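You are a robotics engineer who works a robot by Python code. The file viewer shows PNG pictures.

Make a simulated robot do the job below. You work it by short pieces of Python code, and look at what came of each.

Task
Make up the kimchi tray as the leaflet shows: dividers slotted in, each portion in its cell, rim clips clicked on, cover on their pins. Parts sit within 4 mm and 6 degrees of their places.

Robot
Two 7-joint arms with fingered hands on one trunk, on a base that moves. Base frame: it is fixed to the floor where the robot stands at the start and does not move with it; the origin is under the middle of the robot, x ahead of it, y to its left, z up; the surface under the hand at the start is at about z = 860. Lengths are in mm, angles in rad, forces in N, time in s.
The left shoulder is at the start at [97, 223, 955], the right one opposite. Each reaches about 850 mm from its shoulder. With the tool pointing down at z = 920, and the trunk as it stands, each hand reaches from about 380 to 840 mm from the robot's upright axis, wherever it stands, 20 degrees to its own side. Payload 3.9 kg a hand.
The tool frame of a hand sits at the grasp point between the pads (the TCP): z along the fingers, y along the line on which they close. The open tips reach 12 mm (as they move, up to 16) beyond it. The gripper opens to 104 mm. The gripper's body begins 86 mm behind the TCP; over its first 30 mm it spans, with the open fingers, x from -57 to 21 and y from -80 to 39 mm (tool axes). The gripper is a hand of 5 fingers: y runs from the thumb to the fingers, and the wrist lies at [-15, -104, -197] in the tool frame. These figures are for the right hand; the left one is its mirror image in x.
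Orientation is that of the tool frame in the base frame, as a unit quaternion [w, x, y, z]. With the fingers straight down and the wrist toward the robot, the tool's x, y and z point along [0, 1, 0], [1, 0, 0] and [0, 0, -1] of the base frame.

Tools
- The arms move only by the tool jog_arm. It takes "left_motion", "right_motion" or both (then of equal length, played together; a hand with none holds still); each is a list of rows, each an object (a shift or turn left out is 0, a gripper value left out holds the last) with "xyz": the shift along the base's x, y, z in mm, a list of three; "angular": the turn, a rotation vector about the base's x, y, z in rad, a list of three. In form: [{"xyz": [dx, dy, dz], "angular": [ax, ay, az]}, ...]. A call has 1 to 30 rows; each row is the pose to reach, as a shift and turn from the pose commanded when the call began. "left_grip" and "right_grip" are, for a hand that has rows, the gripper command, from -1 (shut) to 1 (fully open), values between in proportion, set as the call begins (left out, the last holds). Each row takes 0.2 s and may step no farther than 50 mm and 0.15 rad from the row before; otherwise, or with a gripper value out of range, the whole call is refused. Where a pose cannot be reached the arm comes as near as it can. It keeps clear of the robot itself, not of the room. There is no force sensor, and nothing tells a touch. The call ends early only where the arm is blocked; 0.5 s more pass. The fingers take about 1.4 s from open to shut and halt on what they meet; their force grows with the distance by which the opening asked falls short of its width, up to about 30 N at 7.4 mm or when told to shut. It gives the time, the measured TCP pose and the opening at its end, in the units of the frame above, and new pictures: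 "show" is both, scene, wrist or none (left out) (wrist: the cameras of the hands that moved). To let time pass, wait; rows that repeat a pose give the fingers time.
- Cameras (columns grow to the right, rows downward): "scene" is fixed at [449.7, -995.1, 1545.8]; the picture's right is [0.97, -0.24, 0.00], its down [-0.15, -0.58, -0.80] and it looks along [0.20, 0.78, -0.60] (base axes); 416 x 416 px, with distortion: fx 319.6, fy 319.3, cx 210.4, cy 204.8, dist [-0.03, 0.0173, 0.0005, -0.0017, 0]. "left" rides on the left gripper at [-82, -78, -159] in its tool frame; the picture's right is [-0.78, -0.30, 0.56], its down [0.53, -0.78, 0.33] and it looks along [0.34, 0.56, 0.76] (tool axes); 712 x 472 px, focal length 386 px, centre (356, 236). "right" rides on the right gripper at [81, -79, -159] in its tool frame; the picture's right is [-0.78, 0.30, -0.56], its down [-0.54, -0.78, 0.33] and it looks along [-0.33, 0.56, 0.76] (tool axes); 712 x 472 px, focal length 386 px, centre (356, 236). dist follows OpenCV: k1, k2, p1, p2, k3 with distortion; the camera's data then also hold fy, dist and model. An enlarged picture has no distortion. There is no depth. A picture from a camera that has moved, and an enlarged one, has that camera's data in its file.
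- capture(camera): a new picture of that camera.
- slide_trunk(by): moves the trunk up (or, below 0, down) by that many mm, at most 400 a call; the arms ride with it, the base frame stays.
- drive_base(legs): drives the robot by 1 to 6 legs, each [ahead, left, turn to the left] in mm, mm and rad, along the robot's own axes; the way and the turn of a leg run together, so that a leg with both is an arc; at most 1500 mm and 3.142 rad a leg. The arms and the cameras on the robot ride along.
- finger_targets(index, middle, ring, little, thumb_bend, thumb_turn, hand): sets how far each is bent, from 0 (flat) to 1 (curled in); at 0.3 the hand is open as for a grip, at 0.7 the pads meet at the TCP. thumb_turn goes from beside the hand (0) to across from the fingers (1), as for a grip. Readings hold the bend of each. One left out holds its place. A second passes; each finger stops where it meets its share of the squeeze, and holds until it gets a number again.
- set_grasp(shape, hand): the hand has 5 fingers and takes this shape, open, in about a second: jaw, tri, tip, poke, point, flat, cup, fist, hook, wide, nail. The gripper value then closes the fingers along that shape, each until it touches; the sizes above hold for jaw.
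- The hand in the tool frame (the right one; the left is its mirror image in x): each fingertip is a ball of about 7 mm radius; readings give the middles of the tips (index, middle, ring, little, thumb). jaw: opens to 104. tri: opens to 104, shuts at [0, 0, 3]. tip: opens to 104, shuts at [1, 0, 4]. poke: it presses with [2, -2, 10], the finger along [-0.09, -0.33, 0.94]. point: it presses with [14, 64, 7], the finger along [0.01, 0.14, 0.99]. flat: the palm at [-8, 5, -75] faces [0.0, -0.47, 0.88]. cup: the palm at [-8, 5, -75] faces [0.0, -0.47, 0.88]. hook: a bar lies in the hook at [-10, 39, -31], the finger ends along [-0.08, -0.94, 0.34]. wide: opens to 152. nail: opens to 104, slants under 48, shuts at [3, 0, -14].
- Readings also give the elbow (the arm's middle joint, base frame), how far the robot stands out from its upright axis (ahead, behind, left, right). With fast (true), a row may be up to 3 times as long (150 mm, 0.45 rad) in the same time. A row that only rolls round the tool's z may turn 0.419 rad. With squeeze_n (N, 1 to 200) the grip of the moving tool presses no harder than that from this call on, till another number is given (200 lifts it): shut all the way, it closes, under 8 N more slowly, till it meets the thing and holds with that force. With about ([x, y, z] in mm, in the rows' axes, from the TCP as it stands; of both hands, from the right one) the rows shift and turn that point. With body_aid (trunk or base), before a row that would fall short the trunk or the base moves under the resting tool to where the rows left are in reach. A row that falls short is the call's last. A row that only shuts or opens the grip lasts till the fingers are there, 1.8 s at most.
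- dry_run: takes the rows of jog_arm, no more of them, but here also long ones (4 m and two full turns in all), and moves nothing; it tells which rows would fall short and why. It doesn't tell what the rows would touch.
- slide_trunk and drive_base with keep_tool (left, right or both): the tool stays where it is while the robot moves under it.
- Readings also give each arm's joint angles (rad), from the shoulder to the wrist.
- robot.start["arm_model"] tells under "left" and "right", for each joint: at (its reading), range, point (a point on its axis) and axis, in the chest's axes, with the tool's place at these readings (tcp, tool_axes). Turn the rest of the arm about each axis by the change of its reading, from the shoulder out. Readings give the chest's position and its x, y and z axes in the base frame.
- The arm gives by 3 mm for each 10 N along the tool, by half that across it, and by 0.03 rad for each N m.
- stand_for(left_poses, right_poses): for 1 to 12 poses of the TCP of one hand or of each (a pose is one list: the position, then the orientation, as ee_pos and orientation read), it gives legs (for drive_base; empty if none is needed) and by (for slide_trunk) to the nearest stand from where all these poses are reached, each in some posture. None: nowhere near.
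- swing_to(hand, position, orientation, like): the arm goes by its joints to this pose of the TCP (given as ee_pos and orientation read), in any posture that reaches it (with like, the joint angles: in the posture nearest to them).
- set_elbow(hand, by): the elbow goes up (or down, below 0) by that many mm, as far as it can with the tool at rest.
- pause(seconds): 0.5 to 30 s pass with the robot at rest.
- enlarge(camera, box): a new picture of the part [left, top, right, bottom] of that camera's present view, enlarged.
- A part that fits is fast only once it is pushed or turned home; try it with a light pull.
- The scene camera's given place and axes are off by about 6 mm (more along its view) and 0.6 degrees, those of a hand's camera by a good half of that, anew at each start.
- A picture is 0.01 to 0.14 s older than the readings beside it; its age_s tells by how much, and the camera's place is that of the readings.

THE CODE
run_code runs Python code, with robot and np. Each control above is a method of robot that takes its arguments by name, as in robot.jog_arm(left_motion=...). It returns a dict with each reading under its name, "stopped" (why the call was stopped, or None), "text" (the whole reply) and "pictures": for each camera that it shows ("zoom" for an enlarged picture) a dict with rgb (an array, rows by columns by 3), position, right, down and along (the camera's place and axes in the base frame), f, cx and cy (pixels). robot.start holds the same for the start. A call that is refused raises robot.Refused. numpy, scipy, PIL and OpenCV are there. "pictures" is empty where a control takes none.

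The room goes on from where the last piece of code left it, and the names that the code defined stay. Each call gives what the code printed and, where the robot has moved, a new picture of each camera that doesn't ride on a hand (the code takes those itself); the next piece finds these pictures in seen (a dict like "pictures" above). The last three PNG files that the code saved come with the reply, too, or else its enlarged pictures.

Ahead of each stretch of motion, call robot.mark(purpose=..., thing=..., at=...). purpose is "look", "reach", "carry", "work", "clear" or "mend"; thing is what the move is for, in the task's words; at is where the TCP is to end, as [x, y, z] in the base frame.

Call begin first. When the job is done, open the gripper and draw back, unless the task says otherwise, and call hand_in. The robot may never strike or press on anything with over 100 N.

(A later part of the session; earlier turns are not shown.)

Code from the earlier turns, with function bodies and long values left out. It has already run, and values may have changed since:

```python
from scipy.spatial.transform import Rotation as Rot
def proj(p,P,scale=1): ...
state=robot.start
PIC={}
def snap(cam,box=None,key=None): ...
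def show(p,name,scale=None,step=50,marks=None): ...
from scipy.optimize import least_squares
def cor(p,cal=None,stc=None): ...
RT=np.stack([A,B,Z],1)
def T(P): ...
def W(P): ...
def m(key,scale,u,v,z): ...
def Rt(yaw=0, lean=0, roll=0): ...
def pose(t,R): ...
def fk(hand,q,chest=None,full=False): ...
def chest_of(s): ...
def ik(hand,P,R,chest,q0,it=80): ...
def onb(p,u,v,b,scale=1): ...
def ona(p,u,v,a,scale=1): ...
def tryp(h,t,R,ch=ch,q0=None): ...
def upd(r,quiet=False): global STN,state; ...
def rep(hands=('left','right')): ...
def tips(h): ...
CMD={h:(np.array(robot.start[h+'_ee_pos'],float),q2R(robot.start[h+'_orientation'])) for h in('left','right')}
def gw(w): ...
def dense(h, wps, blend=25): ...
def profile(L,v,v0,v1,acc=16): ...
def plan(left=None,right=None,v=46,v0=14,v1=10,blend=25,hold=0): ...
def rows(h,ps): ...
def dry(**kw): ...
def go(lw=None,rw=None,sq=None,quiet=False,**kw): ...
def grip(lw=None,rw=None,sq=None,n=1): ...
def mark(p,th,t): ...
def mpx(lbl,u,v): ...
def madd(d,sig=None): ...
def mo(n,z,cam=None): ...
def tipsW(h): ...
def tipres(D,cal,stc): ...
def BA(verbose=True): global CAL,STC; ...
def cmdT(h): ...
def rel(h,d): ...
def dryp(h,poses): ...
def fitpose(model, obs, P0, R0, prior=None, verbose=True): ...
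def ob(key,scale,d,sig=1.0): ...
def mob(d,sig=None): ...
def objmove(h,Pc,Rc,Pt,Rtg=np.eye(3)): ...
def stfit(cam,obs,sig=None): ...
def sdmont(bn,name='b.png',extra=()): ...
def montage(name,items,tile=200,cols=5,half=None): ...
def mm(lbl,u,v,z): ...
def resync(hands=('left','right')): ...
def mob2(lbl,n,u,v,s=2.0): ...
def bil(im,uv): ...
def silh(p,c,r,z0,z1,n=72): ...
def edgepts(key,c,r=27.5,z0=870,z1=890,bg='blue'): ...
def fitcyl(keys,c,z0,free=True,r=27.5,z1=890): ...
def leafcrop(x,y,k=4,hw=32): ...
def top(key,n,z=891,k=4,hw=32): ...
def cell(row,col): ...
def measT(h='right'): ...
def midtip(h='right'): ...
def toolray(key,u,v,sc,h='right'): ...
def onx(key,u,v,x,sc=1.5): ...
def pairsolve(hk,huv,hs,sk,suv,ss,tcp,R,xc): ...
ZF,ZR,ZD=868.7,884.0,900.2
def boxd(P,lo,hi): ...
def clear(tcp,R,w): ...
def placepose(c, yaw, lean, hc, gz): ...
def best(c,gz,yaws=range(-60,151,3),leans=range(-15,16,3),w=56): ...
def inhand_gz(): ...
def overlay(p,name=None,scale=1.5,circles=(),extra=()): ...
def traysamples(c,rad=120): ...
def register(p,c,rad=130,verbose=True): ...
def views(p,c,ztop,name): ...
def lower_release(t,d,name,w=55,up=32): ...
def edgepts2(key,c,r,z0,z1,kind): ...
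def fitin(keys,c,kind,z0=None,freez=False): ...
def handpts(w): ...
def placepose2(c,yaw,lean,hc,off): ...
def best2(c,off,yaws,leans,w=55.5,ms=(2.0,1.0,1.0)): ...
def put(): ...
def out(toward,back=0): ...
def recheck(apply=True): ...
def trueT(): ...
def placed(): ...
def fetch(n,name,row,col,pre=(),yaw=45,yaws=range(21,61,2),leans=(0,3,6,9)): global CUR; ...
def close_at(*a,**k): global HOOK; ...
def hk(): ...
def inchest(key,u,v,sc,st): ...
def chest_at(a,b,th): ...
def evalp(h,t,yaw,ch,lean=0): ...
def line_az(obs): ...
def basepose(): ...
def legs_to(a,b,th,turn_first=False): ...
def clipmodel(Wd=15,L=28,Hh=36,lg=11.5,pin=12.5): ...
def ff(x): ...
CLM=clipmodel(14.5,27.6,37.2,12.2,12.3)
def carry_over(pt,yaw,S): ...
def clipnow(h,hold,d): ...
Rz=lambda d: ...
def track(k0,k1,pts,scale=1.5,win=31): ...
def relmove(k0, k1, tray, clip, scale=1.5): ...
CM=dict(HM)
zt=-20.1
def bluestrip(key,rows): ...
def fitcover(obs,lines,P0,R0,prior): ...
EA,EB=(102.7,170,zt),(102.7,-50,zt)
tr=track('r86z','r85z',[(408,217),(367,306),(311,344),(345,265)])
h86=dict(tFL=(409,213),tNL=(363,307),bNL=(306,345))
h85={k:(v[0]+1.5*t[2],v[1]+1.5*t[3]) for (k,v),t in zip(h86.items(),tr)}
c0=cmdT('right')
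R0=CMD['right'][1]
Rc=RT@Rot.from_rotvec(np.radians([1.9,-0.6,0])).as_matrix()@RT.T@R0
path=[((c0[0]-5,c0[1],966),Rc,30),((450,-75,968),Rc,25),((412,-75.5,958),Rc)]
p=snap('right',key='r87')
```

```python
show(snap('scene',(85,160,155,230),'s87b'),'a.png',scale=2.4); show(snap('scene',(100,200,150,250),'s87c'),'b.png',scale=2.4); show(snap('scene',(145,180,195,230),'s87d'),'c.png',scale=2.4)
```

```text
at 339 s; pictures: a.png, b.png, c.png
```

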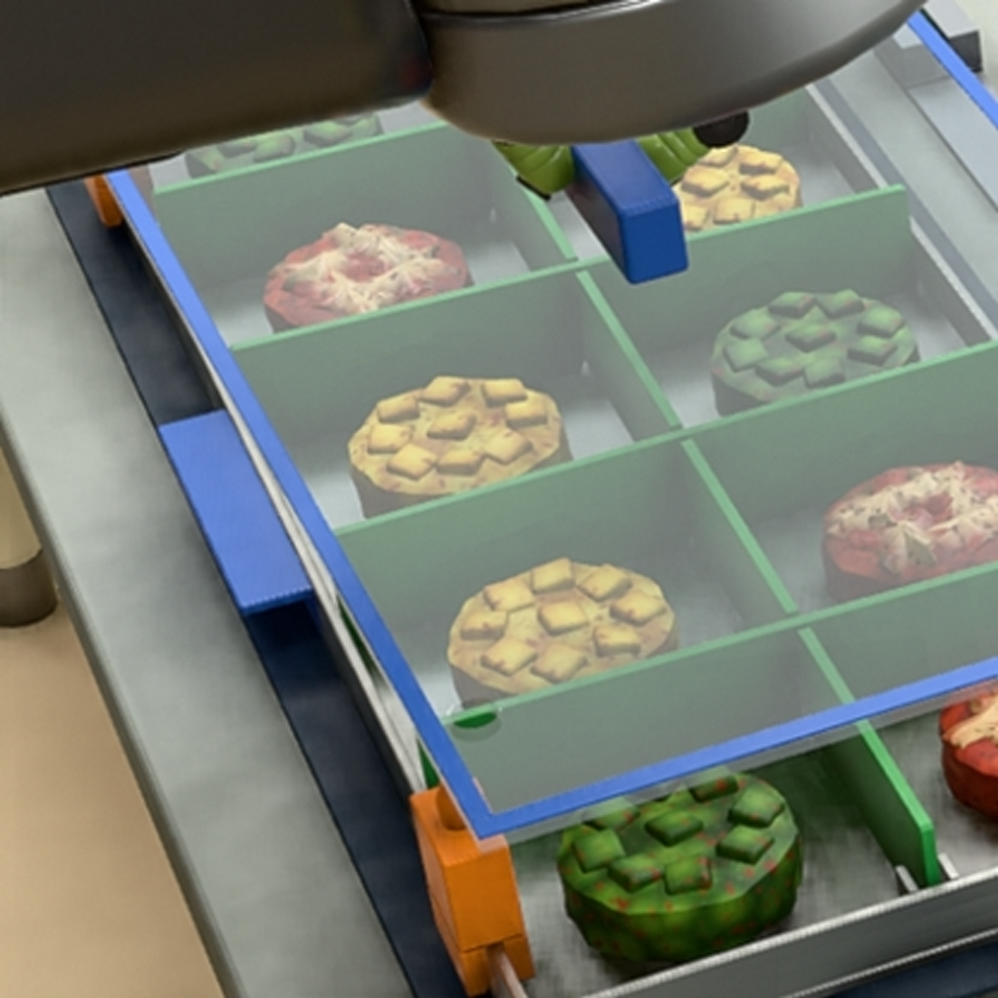

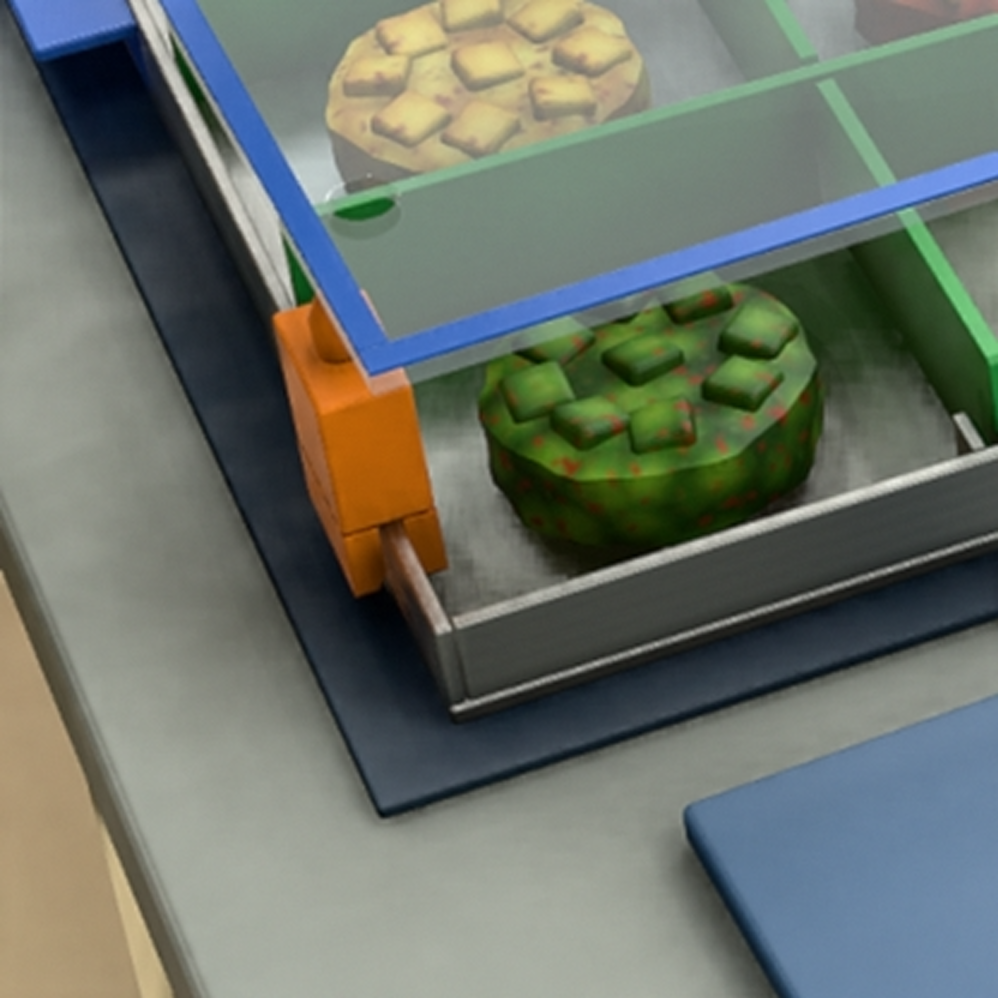

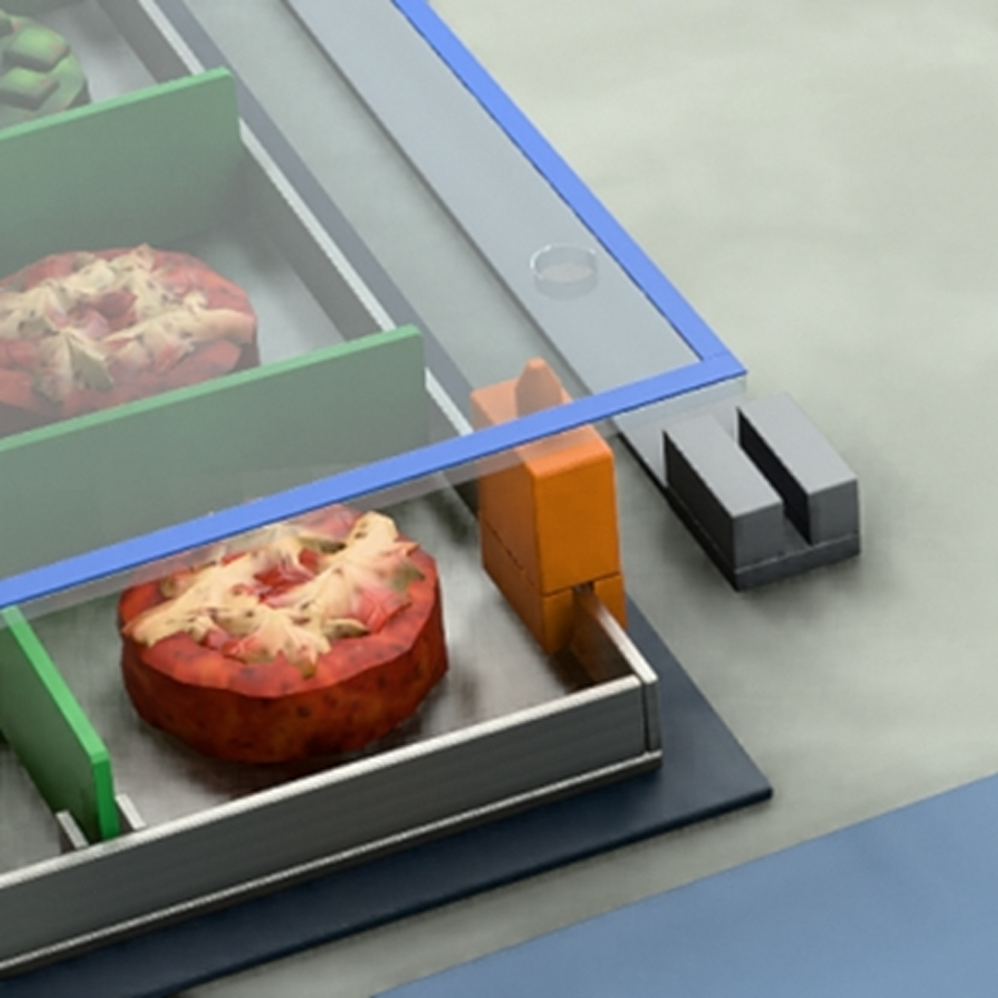

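```python
CM['bFR']=(7.3,-39.5,-20.5)
TC=np.array([408.8,-77.2,0])
def trayP(n,HL):
    if n[0]=='corner': return TC+[n[1]*94.3,n[2]*HL,ZR]
    if n[0]=='clip': return TC+[n[1]*92.85,n[2]*(HL-41.4),909]+np.array(CLM[n[3]])
    return np.array(n[1:],float)
def camc(k,c):
    p=cor(PIC[k],None,{}); M=np.stack([p['right'],p['down'],p['along']],1); q=dict(p)
    q['position']=p['position']+M@c[:3]; q['right'],q['down'],q['along']=(M@Rot.from_rotvec(c[3:]/1000).as_matrix()).T; return q
nat=lambda uv,s:(np.array(uv,float)+.5)/s-.5
def bundle(fix,flines,cov,clines,P0):
    def f(x,rep=False):
        cams={}; 
        def C(k):
            if k not in cams: cams[k]=camc(k,x[0:6] if PIC[k]['cam']=='scene' else x[6:12])
            return cams[k]
        def mmpp(k,P): return np.linalg.norm(W(P)-C(k)['position'])/C(k)['f']
        R=Rot.from_rotvec(x[15:18]/100).as_matrix(); P=P0+x[12:15]; HL=225.6+x[18]; res=[]
        def pt(k,s,Q,uv,sg,l): e=(proj(C(k),W(Q))-nat(uv,s))*mmpp(k,Q); res.append(e/sg); rep and np.abs(e).max()>1.0 and print('  big',k,l,e.round(1))
        def ln(k,s,A,B,uv,sg,l):
            a,b=proj(C(k),W(A)),proj(C(k),W(B)); t=(b-a)/np.linalg.norm(b-a); e=np.atleast_1d((nat(uv,s)-a)@np.array([-t[1],t[0]]))*mmpp(k,(np.array(A)+B)/2); res.append(e/sg); rep and np.abs(e).max()>1.0 and print('  big',k,l,e.round(1))
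        for k,s,n,uv,sg in fix: pt(k,s,trayP(n,HL),uv,sg,n)
        for k,s,A,B,uv,sg in flines: ln(k,s,A,B,uv,sg,A)
        for k,s,n,uv,sg in cov: pt(k,s,R@np.array(CM[n])+P,uv,sg,n)
        for k,s,A,B,uv,sg in clines: ln(k,s,R@np.array(A)+P,R@np.array(B)+P,uv,sg,A)
        res.append(x/np.array([5,5,8,4,4,5, 3,3,2,7,7,7, 8,8,4,10,10,10, 1.5])); return np.concatenate(res)
    s=least_squares(f,np.zeros(19),loss='soft_l1',f_scale=2); x=s.x; f(x,True); sd=np.sqrt(np.diag(np.linalg.inv(s.jac.T@s.jac)))
    R=Rot.from_rotvec(x[15:18]/100).as_matrix(); P=P0+x[12:15]; HL=225.6+x[18]
    print('cover',P.round(1),'rot',(x[15:18]*.573).round(2),'sd',sd[12:15].round(1),(sd[15:18]*.573).round(2),'HL',HL.round(1),'cams',x[:12].round(1))
    for n,sa,sb in(('oNR',-1,-1),('oFR',1,-1),('oNL',-1,1),('oFL',1,1)): print(' ',n,'hole minus pin tip',(R@np.array(CM[n])+P-trayP(('clip',sa,sb,'pin'),HL)).round(1))
    return P,R,x
cl=lambda k,s,sa,sb,d,sg=0.5:[(k,s,('clip',sa,sb,n),uv,sg) for n,uv in d.items()]
SFIX=[('s87c',2.4,('corner',-1,-1),(434,636),.5),('s87d',2.4,('corner',1,-1),(657,682),.5),('s87b',2.4,('clip',-1,1,'bNR'),(108,228),.8)]+cl('s87c',2.4,-1,-1,dict(tNL=(273,316),tNR=(317,410),mNR=(341,533),mFR=(434,509),bNR=(356,598)))+cl('s87d',2.4,1,-1,dict(pin=(536,362),tFR=(613,457),tNR=(533,478),tNL=(470,393),mNR=(541,595),mFR=(623,574),bNR=(551,655)))+[('s87b',2.4,('p',408.6,b,ZD),uv,1.0) for b,uv in((-212,(800,619)),(-122.6,(681,433)),(-33.2,(576,265)))]
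HFIX=[('r87a',1.5,('corner',1,1),(129,103),.5)]+cl('r87a',1.5,1,1,dict(pin=(548,96),tFL=(458,68),tNL=(351,137),tNR=(642,336),tFR=(737,262),mNR=(633,503)))+[('r87',1.5,('p',408.6,56.2,ZD),(100,313),1.0),('r87z',1.5,('p',408.6,-33.2,ZD),(190,349),1.0),('r87',1.5,('p',408.6,-212,ZD),(683,625),1.2),('r87',1.5,('p',408.6,-122.6,ZD),(531,546),1.2)]
FLN=[('r87',1.5,(315.95,60,ZR),(315.95,-40,ZR),[(0,651),(140,698)],.7),('r87z',1.5,(501.65,-20,ZR),(501.65,-200,ZR),[(420,33),(570,134),(815,296)],.7),('r87a',1.5,(501.65,140,ZR),(501.65,60,ZR),[(250,193),(800,548)],.5)]
COV=[('s87c',2.4,'cNR',(369,377),.4),('s87c',2.4,'oNR',(362,202),.5),('s87d',2.4,'cFR',(747,372),.4),('s87d',2.4,'oFR',(564,263),.4)]+[('s87b',2.4,n,uv,.8) for n,uv in dict(tNR=(618,217),tFR=(680,204),bNR=(630,285),bFR=(689,270)).items()]+[('r87z',1.5,n,uv,.4) for n,uv in dict(tFL=(408,219),tNL=(361,313),bNL=(303,353)).items()]
CLN=[('s87b',2.4,(-105.5,150,zt),(-105.5,-100,zt),[(106,175),(300,512)],.5),('s87b',2.4,(105.5,150,zt),(105.5,0,zt),[(923,10)],.5),('r87',1,EA,EB,bluestrip('r87',[3,60,120,180]),.5)]
P3,R3,x=bundle(SFIX+HFIX,FLN,COV,CLN,np.array([408.8,-80,964.5])); print(measT('right'))
```

```text
big s87c ('corner', -1, -1) [-0.4 -1.2]
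  big s87d ('corner', 1, -1) [-0.1 -1.4]
  big r87a ('corner', 1, 1) [ 1.1 -0.6]
  big r87z ('p', 408.6, -33.2, 900.2) [1.1 0.9]
  big r87 ('p', 408.6, -122.6, 900.2) [ 0.8 -1.2]
  big s87b (-105.5, 150, -20.1) [ 0.2 -1.2]
cover [409.3 -79.7 963.6] rot [0.91 0.46 2.03] sd [0.4 0.5 0.5] [0.17 0.18 0.12] HL 225.1 cams [ 2.7  0.8  5.7 -0.3 -3.7  0.9  0.8  2.6  1.   1.4  5.   2.4]
  oNR hole minus pin tip [ 6.9 -6.2 19.5]
  oFR hole minus pin tip [ 6.9  0.4 18.1]
  oNL hole minus pin tip [-6.2 -4.7 25.4]
  oFL hole minus pin tip [-6.2  1.9 24. ]
[409.99 -76.52 960.3 ]
at 339 s; pictures: none, as the robot has not moved
```

```python
tg=objmove('right',P3,R3,(408.8,-77.2,948.0)); print(tg[0],cmdT('right')); Rk=tg[1]
go(right=[tg],v=5,v0=3,v1=2,hold=2)
print(measT('right')-cmdT('right'),state['right_fingertips'])
p=snap('right',key='r88'); snap('right',(200,190,460,400),'r88z'); snap('right',(0,0,180,120),'r88a'); snap('scene',(85,160,155,230),'s88b'); snap('scene',(100,200,150,250),'s88c'); snap('scene',(145,180,195,230),'s88d')
show(PIC['s88b'],'a.png',scale=2.4); show(PIC['s88c'],'b.png',scale=2.4); show(PIC['s88d'],'c.png',scale=2.4)
```

```text
(np.float64(411.6692856021926), np.float64(-73.21032298357525), np.float64(942.4018188706757)) [412.  -75.5 958. ]
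right T [409.  -72.3 944. ] yaw -1.63 z-axis [   13.    20. -1000.] w 13.9 q [ 1.84  0.57 -1.8   2.26  1.   -1.57  1.94]
[-2.7   0.86  1.6 ] [[9.1, 12.6, 2.4], [-9.0, 13.5, 3.6], [-25.1, -4.0, -65.0], [-37.0, -6.1, -69.8], [-0.5, -12.2, 2.0]]
at 340 s; pictures: scene, a.png, b.png, c.png
```

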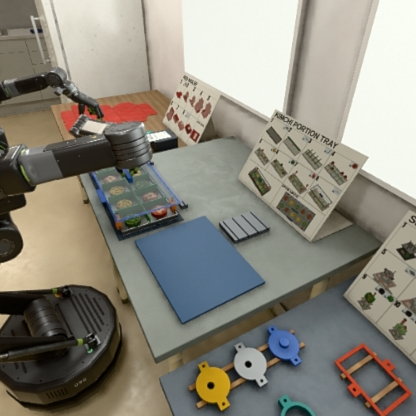

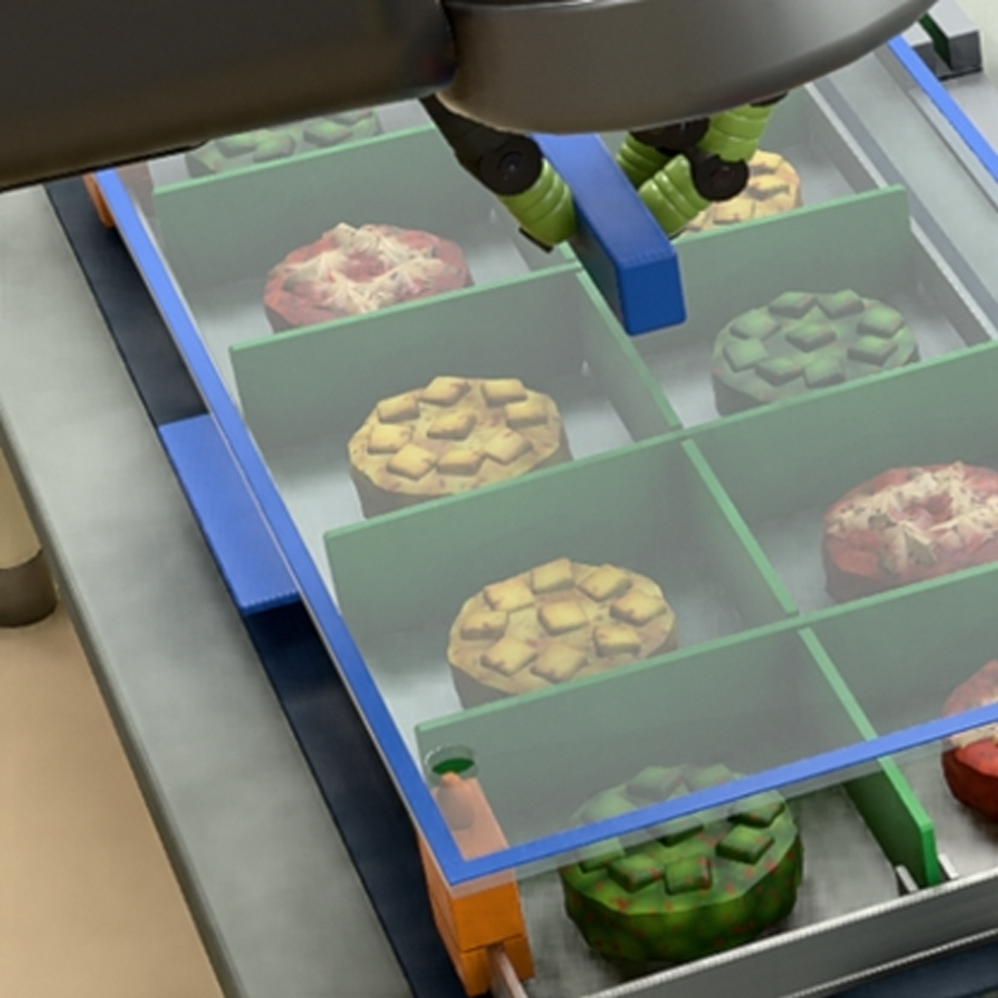

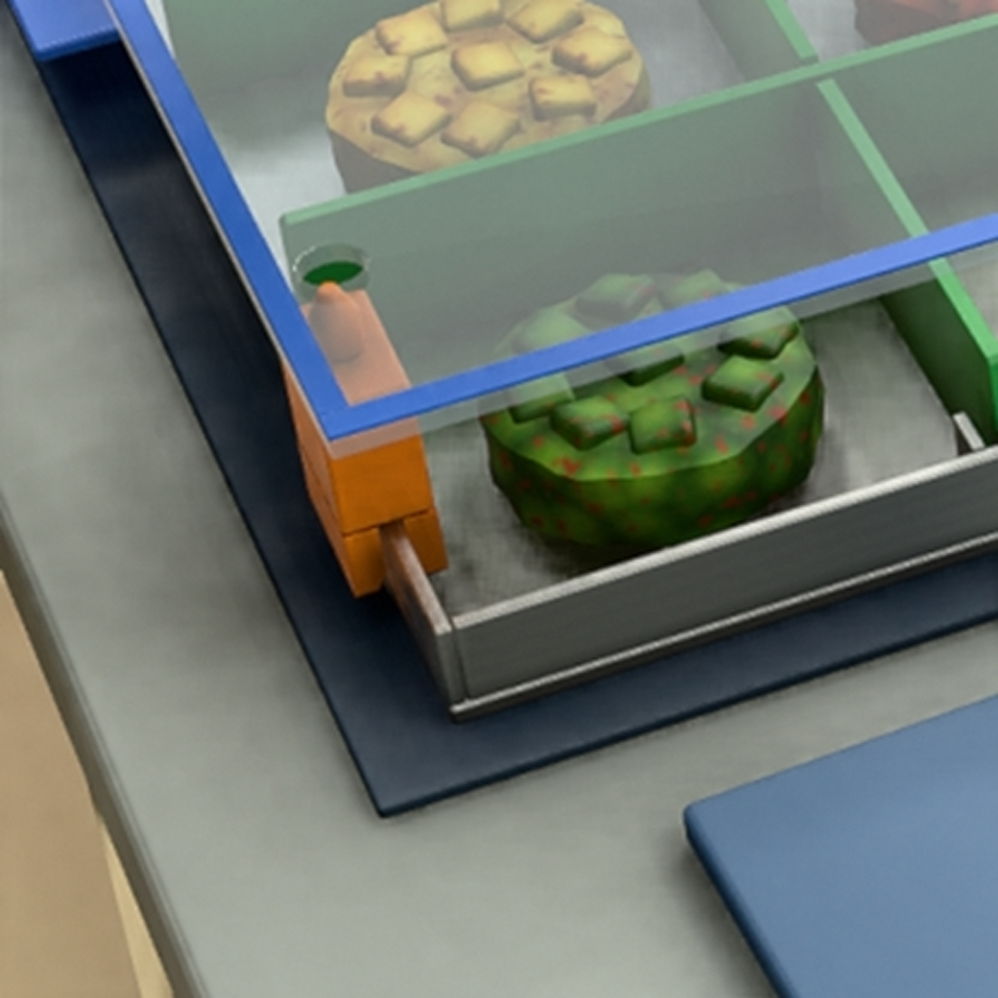

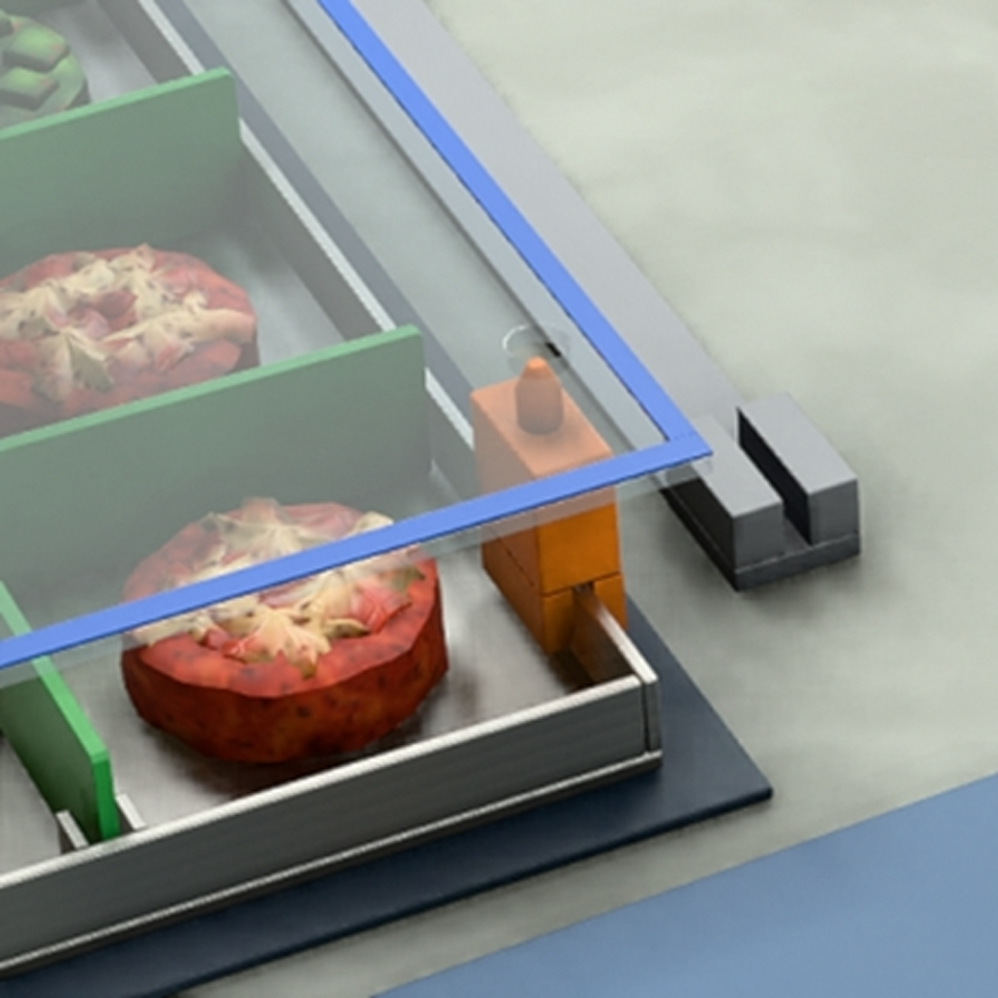

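```python
show(PIC['r88'],'a.png'); show(PIC['r88z'],'b.png'); show(PIC['r88a'],'c.png')
```

```text
at 340 s; pictures: a.png, b.png, c.png
```

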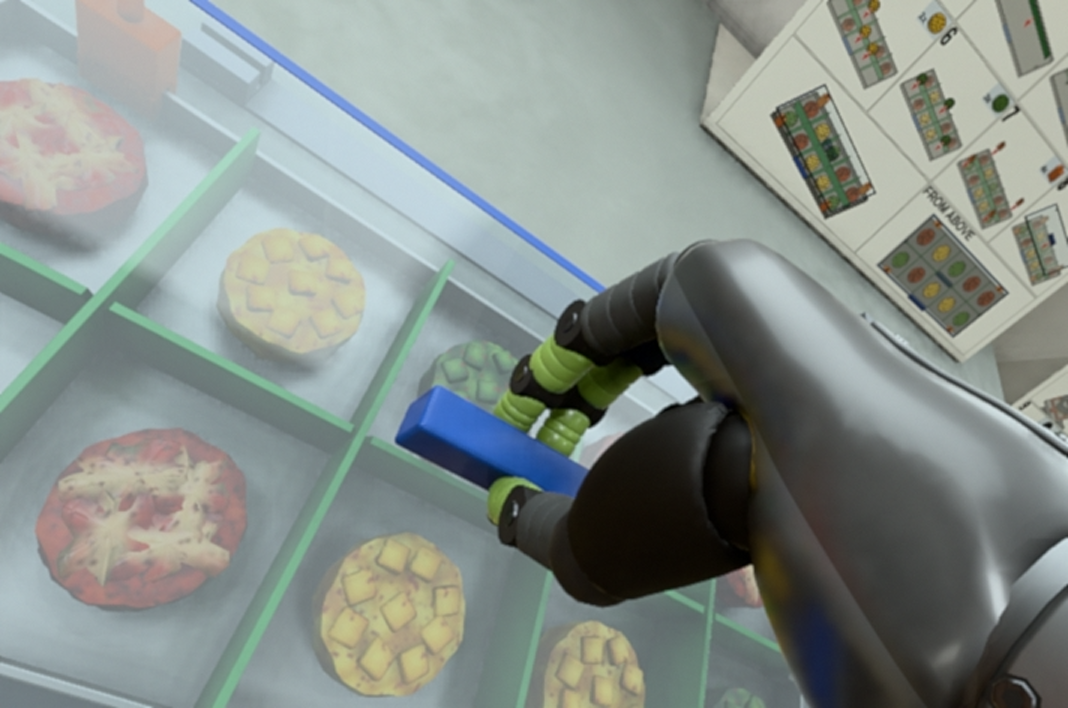

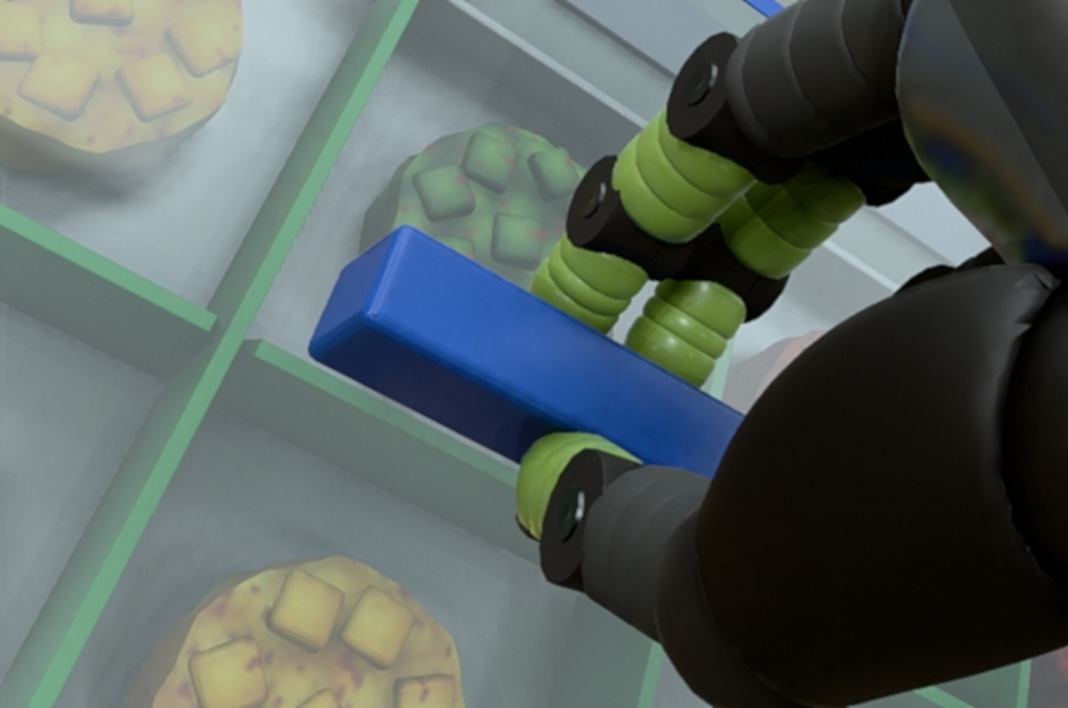

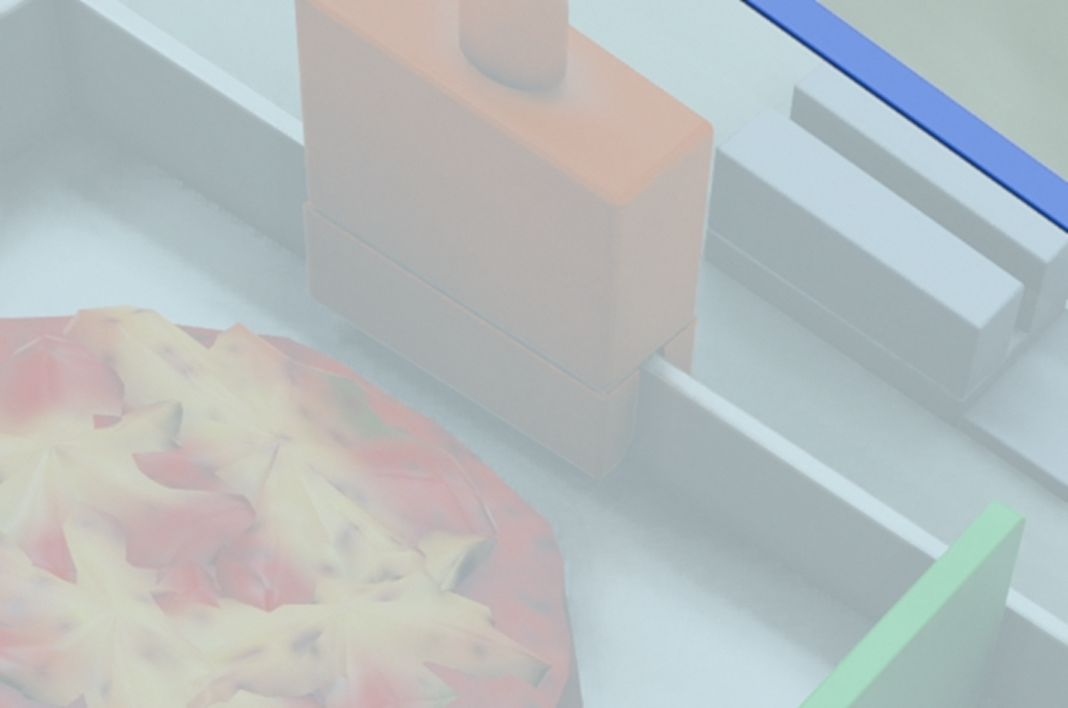

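```python
SF=[(k.replace('87','88'),s,n,uv,sg) for k,s,n,uv,sg in SFIX if not(n[0]=='clip' and n[1:3]==(-1,1))]
HF=cl('r88a',1.5,1,1,dict(tNR=(619,207),tFR=(717,126),mNR=(607,395),mNL=(305,201),bNR=(600,480),mFR=(697,317)))+[('r88',1.5,('p',408.6,56.2,ZD),(101,301),1.0),('r88z',1.5,('p',408.6,-33.2,ZD),(233,334),1.0),('r88',1.5,('p',408.6,-212,ZD),(709,613),1.2)]
FL2=[('r88',1.5,(315.95,60,ZR),(315.95,-40,ZR),[(0,665),(110,704)],.7),('r88z',1.5,(501.65,-20,ZR),(501.65,-200,ZR),[(470,10),(620,114),(870,277)],.7),('r88a',1.5,(501.65,140,ZR),(501.65,60,ZR),[(200,66),(800,457)],.5)]
COV2=[('s88c',2.4,'cNR',(330,441),.4),('s88c',2.4,'oNR',(331,266),.5),('s88d',2.4,'cFR',(712,454),.4),('s88d',2.4,'oFR',(536,345),.4)]+[('s88b',2.4,n,uv,.8) for n,uv in dict(tNR=(616,268),tFR=(678,254),bNR=(628,337),bFR=(687,321)).items()]+[('r88z',1.5,n,uv,.4) for n,uv in dict(tFL=(408,220),tNL=(361,314),bNL=(303,354)).items()]
CL2=[('s88b',2.4,(-105.5,150,zt),(-105.5,-100,zt),[(96,173),(300,590)],.6),('s88b',2.4,(105.5,150,zt),(105.5,0,zt),[(902,38)],.5),('r88',1,EA,EB,bluestrip('r88',[3,60,120,180]),.5)]
P4,R4,x=bundle(SF+HF,FL2,COV2,CL2,np.array([408.8,-77,948.]))
```

```text
big s88c ('corner', -1, -1) [-0.3 -1.2]
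  big s88d ('corner', 1, -1) [-0.1 -1.3]
  big r88z ('p', 408.6, -33.2, 900.2) [1.  0.5]
  big r88 (315.95, 60, 884.0) [-0.8  1.6]
cover [408.3 -76.7 947.3] rot [0.34 0.57 0.53] sd [0.4 0.5 0.6] [0.18 0.18 0.13] HL 225.4 cams [ 1.3  1.8  4.8  0.6 -2.2  1.  -0.6  2.1  1.7  2.3  4.9 -0.1]
  oNR hole minus pin tip [ 1.  -0.9  5.3]
  oFR hole minus pin tip [1.1 0.8 3.4]
  oNL hole minus pin tip [-2.4  0.3  7.5]
  oFL hole minus pin tip [-2.3  2.1  5.6]
at 340 s; pictures: none, as the robot has not moved
```

```python
Rpart=Rot.from_rotvec(Rot.from_matrix(R4).as_rotvec()*0.85).as_matrix()
tg=objmove('right',P4,Rpart,(408.8,-77.0,946.5)); Rk=tg[1]; c1=np.array(tg[0]); print(c1,cmdT('right'))
mark('carry','cover',c1+[0,0,-14])
go(right=[(tuple(c1),Rk,0.5),(tuple(c1+[0,0,-15.0]),Rk)],v=2.5,v0=1.5,v1=2,hold=1)
print(measT('right')-cmdT('right'),state['right_fingertips'])
p=snap('right',key='r89'); snap('right',(200,190,460,400),'r89z'); snap('right',(0,0,180,120),'r89a'); snap('scene',(85,160,155,230),'s89b'); snap('scene',(100,200,150,250),'s89c'); snap('scene',(145,180,195,230),'s89d')
show(PIC['r89a'],'a.png'); show(PIC['s89b'],'b.png',scale=2.4); show(PIC['s89d'],'c.png',scale=2.4)
```

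```text
[412.19 -73.52 941.66] [411.67 -73.21 942.4 ]
right T [409.  -74.6 931.7] yaw -2.13 z-axis [   26.    12. -1000.] w 13.3 q [ 1.81  0.56 -1.83  2.26  0.95 -1.58  1.96]
[-3.17 -1.11  5.04] [[8.0, 11.2, 2.8], [-9.0, 13.5, 3.6], [-25.1, -4.0, -65.0], [-37.0, -6.1, -69.8], [-0.8, -13.2, 3.1]]
at 343 s; pictures: scene, a.png, b.png, c.png
```

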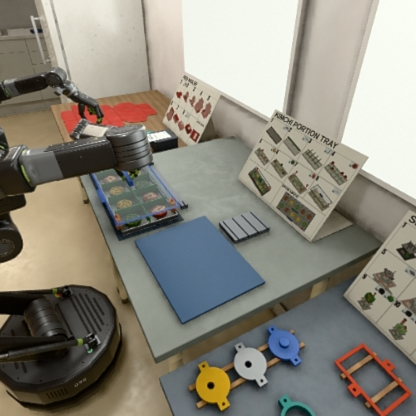

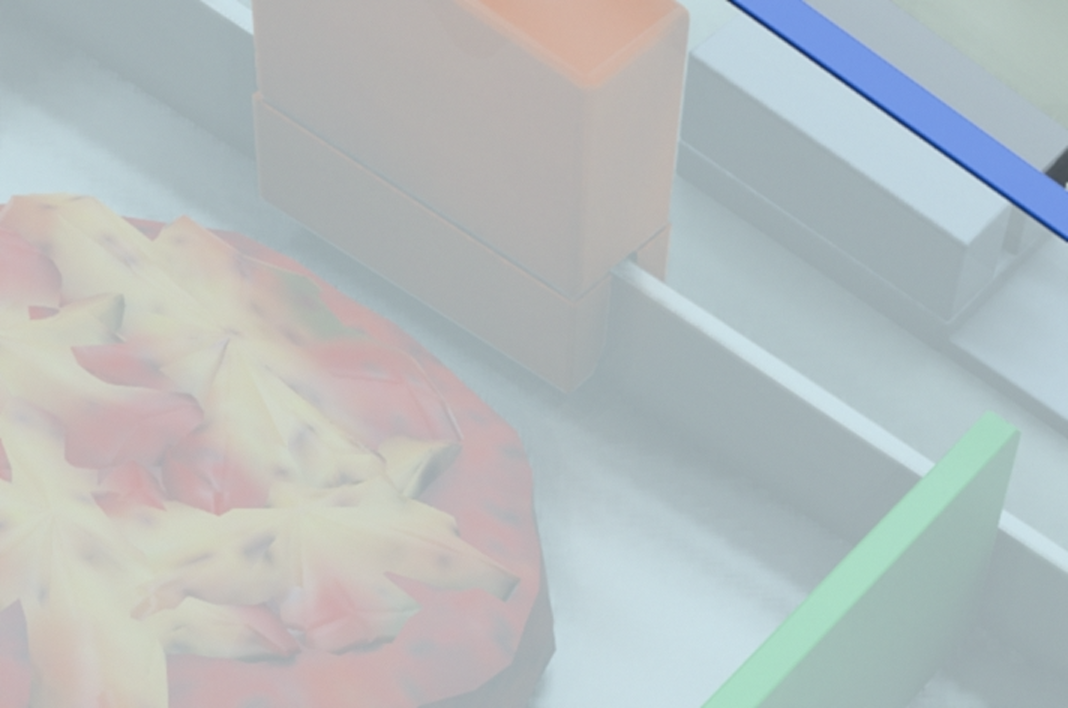

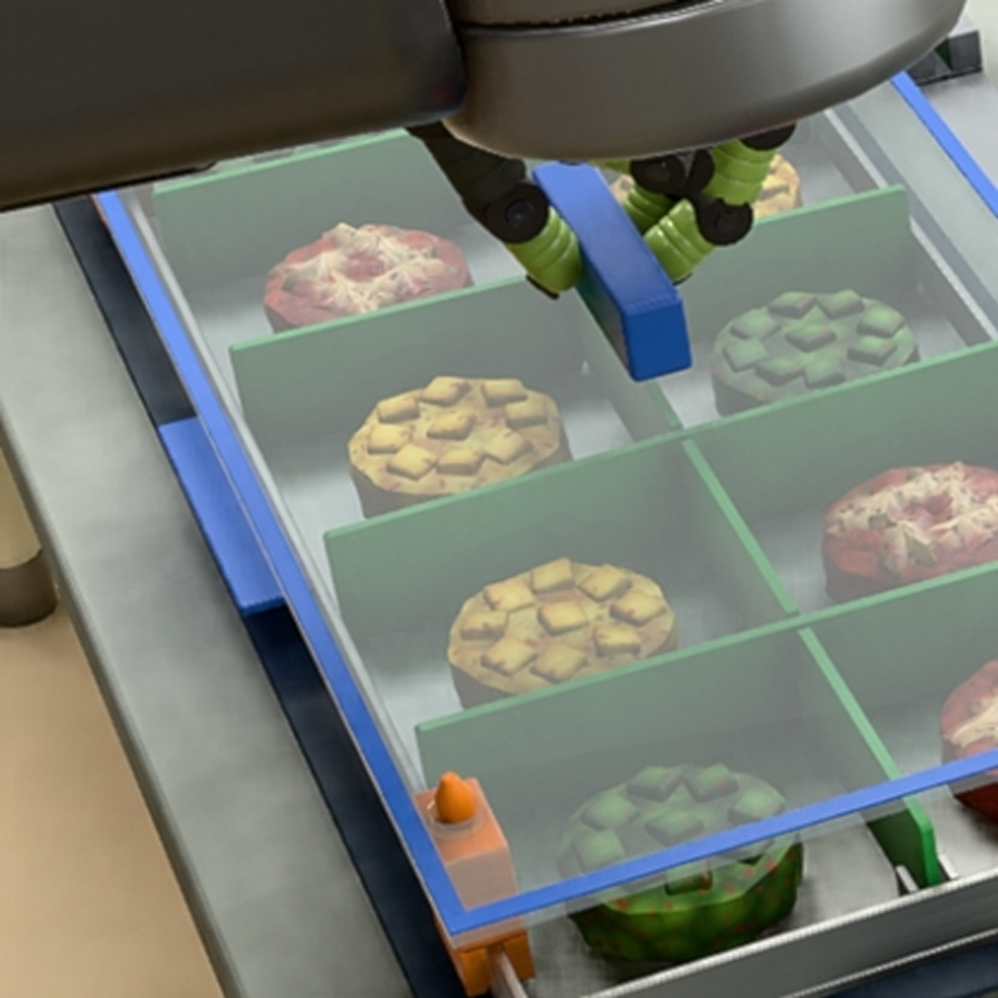

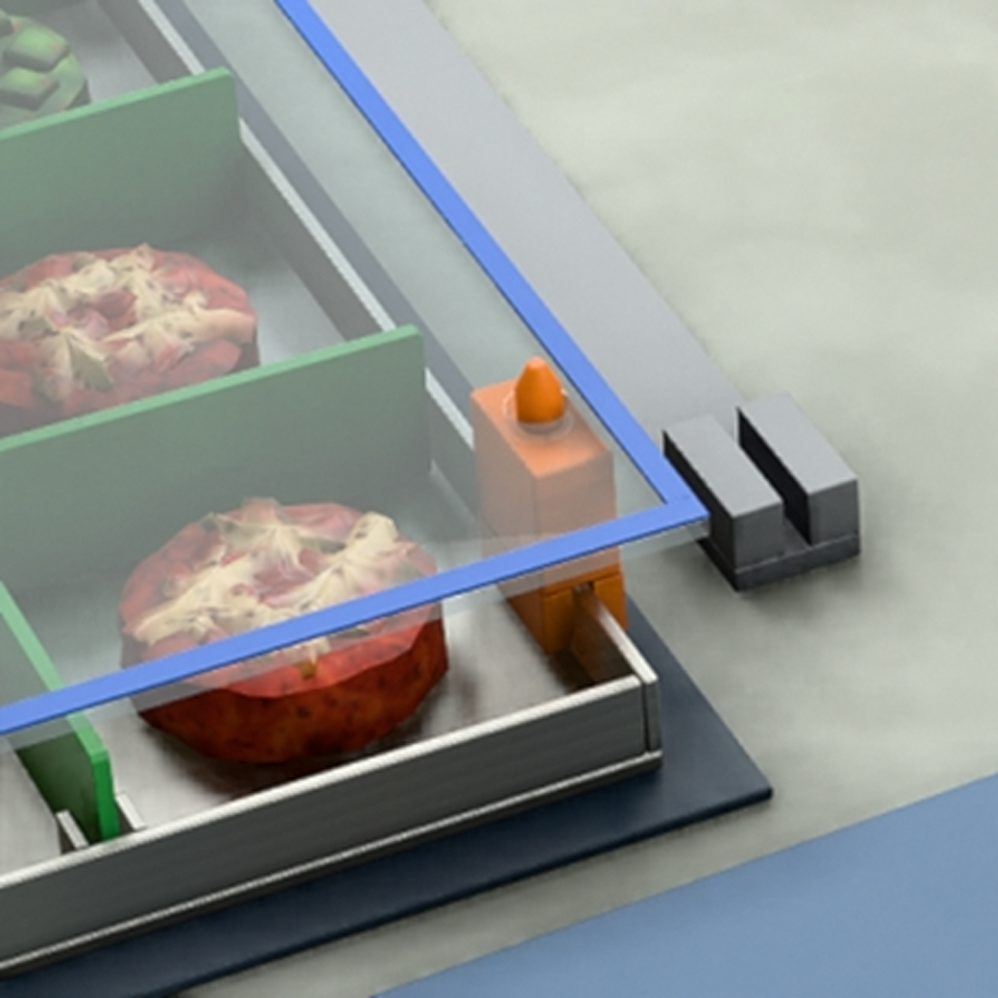

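```python
show(PIC['r89'],'a.png'); show(PIC['r89z'],'b.png'); show(PIC['s89c'],'c.png',scale=2.4)
```

```text
at 343 s; pictures: a.png, b.png, c.png
```

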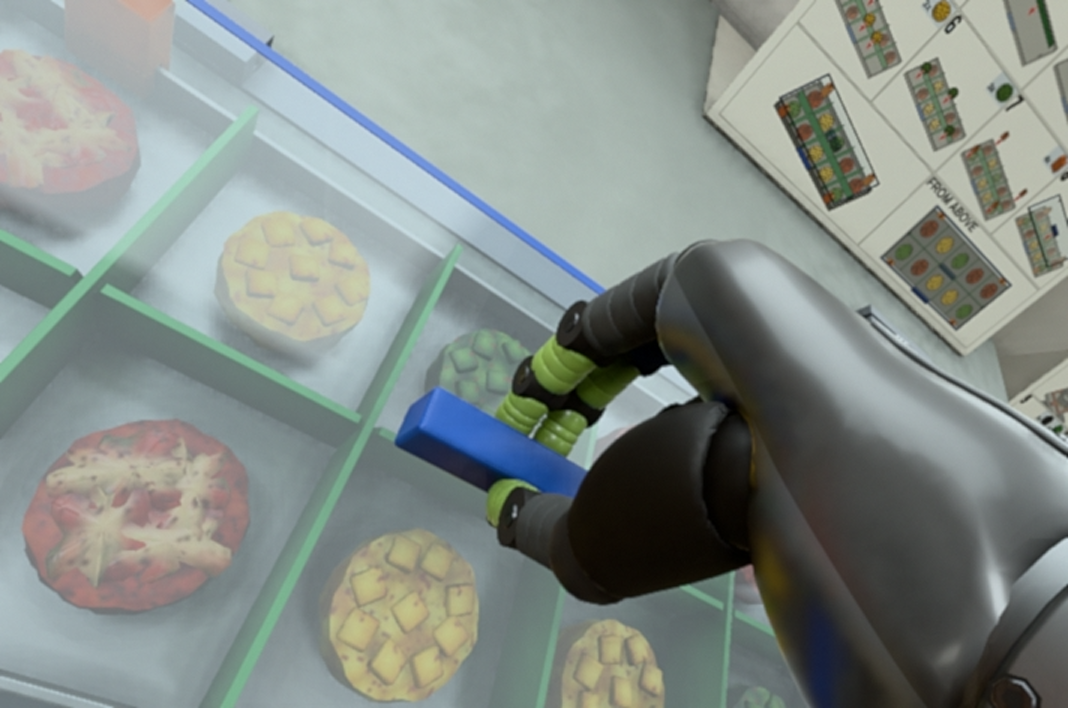

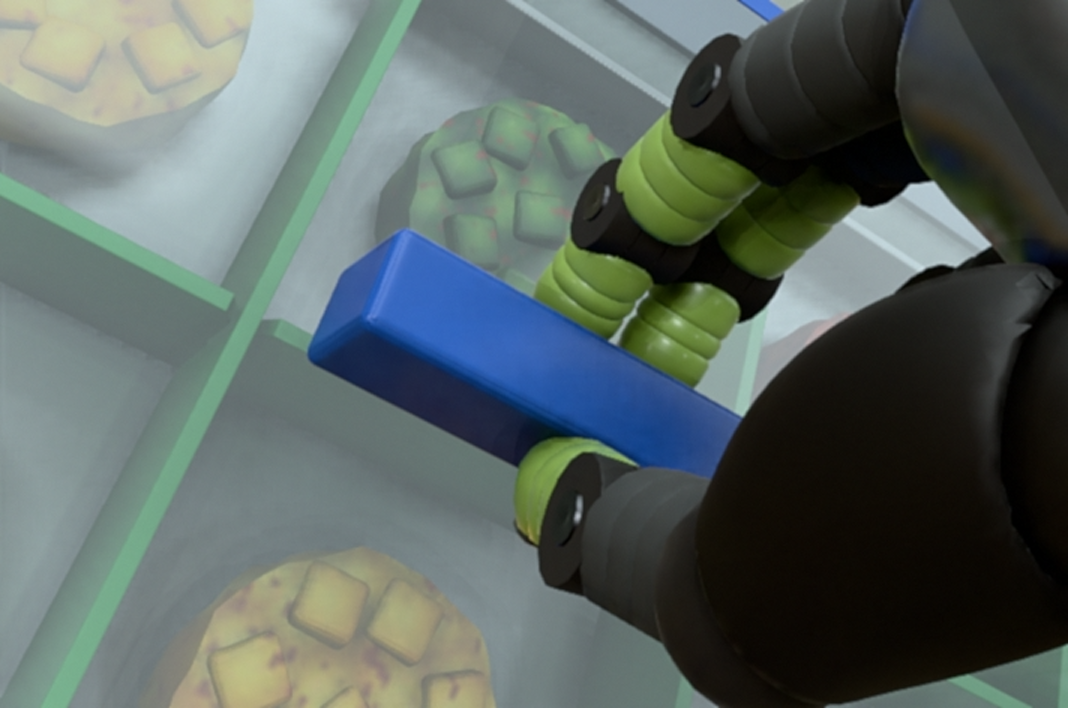

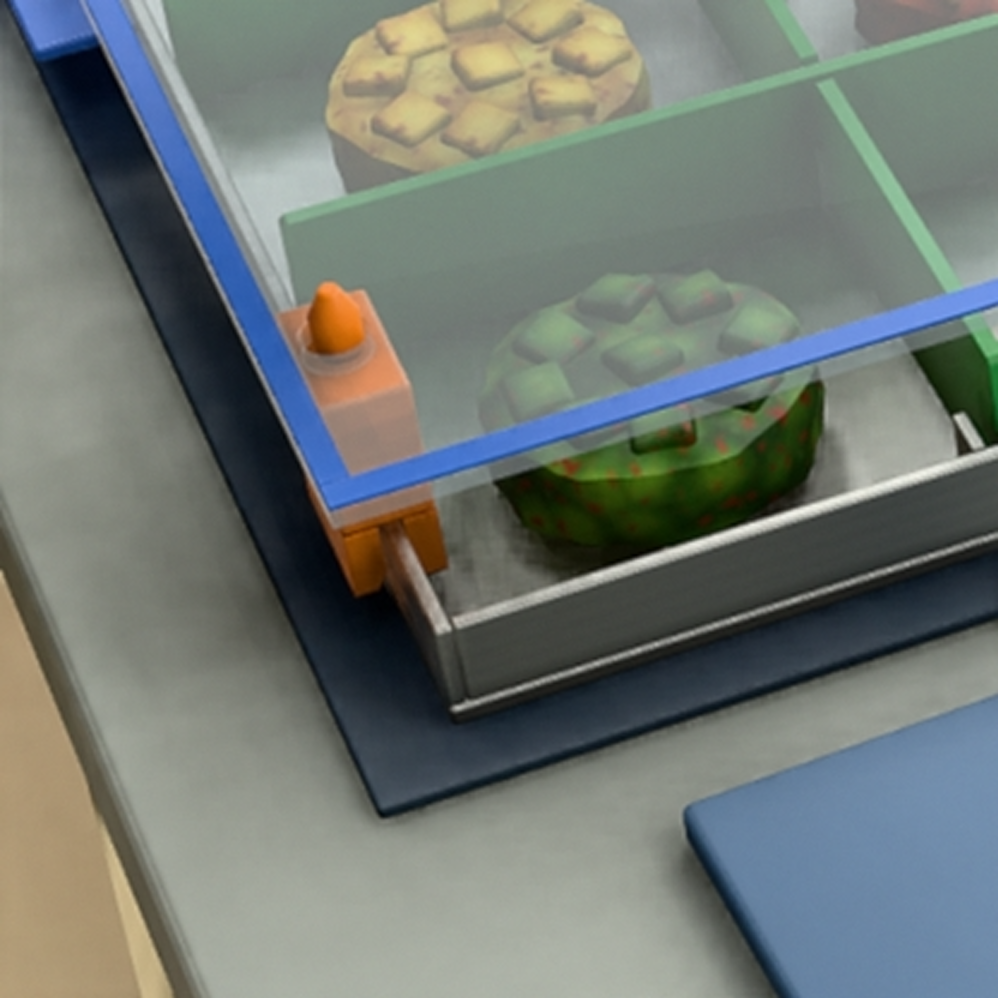

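```python
SF=[(k.replace('87','89'),s,n,uv,sg) for k,s,n,uv,sg in SFIX if not(n[0]=='clip' and n[1:3]==(-1,1))]
HF=cl('r89a',1.5,1,1,dict(tNR=(590,91),tFR=(693,13),mNR=(576,303),mNL=(255,93),bNR=(569,395),mFR=(671,224)))+[('r89',1.5,('p',408.6,56.2,ZD),(93,283),1.0),('r89z',1.5,('p',408.6,-33.2,ZD),(250,312),1.0),('r89',1.5,('p',408.6,-212,ZD),(729,611),1.2)]
FL2=[('r89',1.5,(315.95,60,ZR),(315.95,-40,ZR),[(0,679),(70,704)],.7),('r89z',1.5,(501.65,-20,ZR),(501.65,-200,ZR),[(520,5),(660,98),(900,260)],.7),('r89a',1.5,(501.65,140,ZR),(501.65,60,ZR),[(240,10),(800,383)],.5)]
COV2=[('s89c',2.4,'cNR',(330,509),.4),('s89d',2.4,'cFR',(709,517),.4),('s89d',2.4,'oFR',(537,410),.5),('s89c',2.4,'oNR',(333,338),.5)]+[('s89b',2.4,n,uv,.8) for n,uv in dict(tNR=(623,315),tFR=(685,300),bNR=(635,383),bFR=(694,367),tNL=(532,170),tFL=(592,158)).items()]+[('r89z',1.5,n,uv,.4) for n,uv in dict(tFL=(409,223),tNL=(361,320),bNL=(302,361)).items()]
CL2=[('s89b',2.4,(-105.5,150,zt),(-105.5,-100,zt),[(95,196),(300,627)],.6),('s89b',2.4,(105.5,150,zt),(105.5,0,zt),[(904,72)],.5),('r89',1,EA,EB,bluestrip('r89',[3,60,120,180]),.5)]
P5,R5,x=bundle(SF+HF,FL2,COV2,CL2,np.array([408.8,-77,934.]))
```

```text
big s89c ('corner', -1, -1) [-0.4 -1.2]
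  big s89d ('corner', 1, -1) [-0.1 -1.4]
  big r89z ('p', 408.6, -33.2, 900.2) [1.1 0.8]
  big r89 (315.95, 60, 884.0) [-0.8  1.1]
  big s89b tFL [-1.3 -0.5]
cover [408.  -78.3 934.4] rot [-0.07  0.04  0.  ] sd [0.4 0.5 0.5] [0.17 0.19 0.12] HL 225.3 cams [ 0.8  3.2  5.3  1.8 -1.9  1.3 -0.1  1.1  2.3  1.5  4.2 -1.2]
  oNR hole minus pin tip [-0.8 -1.8 -7.2]
  oFR hole minus pin tip [-0.7 -1.8 -7.3]
  oNL hole minus pin tip [-0.9 -0.5 -7.6]
  oFL hole minus pin tip [-0.8 -0.5 -7.7]
at 343 s; pictures: none, as the robot has not moved
```

```python
c0=cmdT('right')
mark('clear','cover',(415,-60,1075))
path=[((c0[0],c0[1],985),None,20),((415,-60,1075),Rt(5))]
dry(right=path)
grip(rw=40)
go(right=path,rw=100,lw=None,v0=10)
p=snap('right',key='r90'); show(p,'a.png'); show(snap('scene',(75,135,200,250),'s90'),'b.png',scale=2.4)
```

```text
dry: every row is in reach
right fingertips at the last pose, as now bent (base frame): [[424.0, 53.0, 1075.0], [430.0, 37.0, 1075.0], [419.0, 16.0, 1142.0], [422.0, 4.0, 1147.0], [403.0, 36.0, 1075.0]]
right T [408.6 -73.7 930.2] yaw -2.13 z-axis [   26.    12. -1000.] w 40.3 q [ 1.81  0.56 -1.83  2.26  0.95 -1.58  1.97]
right T [ 413.2  -60.  1079. ] yaw 4.91 z-axis [    3.     3. -1000.] w 96.3 q [ 2.08  0.58 -1.58  2.13  1.36 -1.61  1.62]
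at 346 s; pictures: scene, a.png, b.png
```

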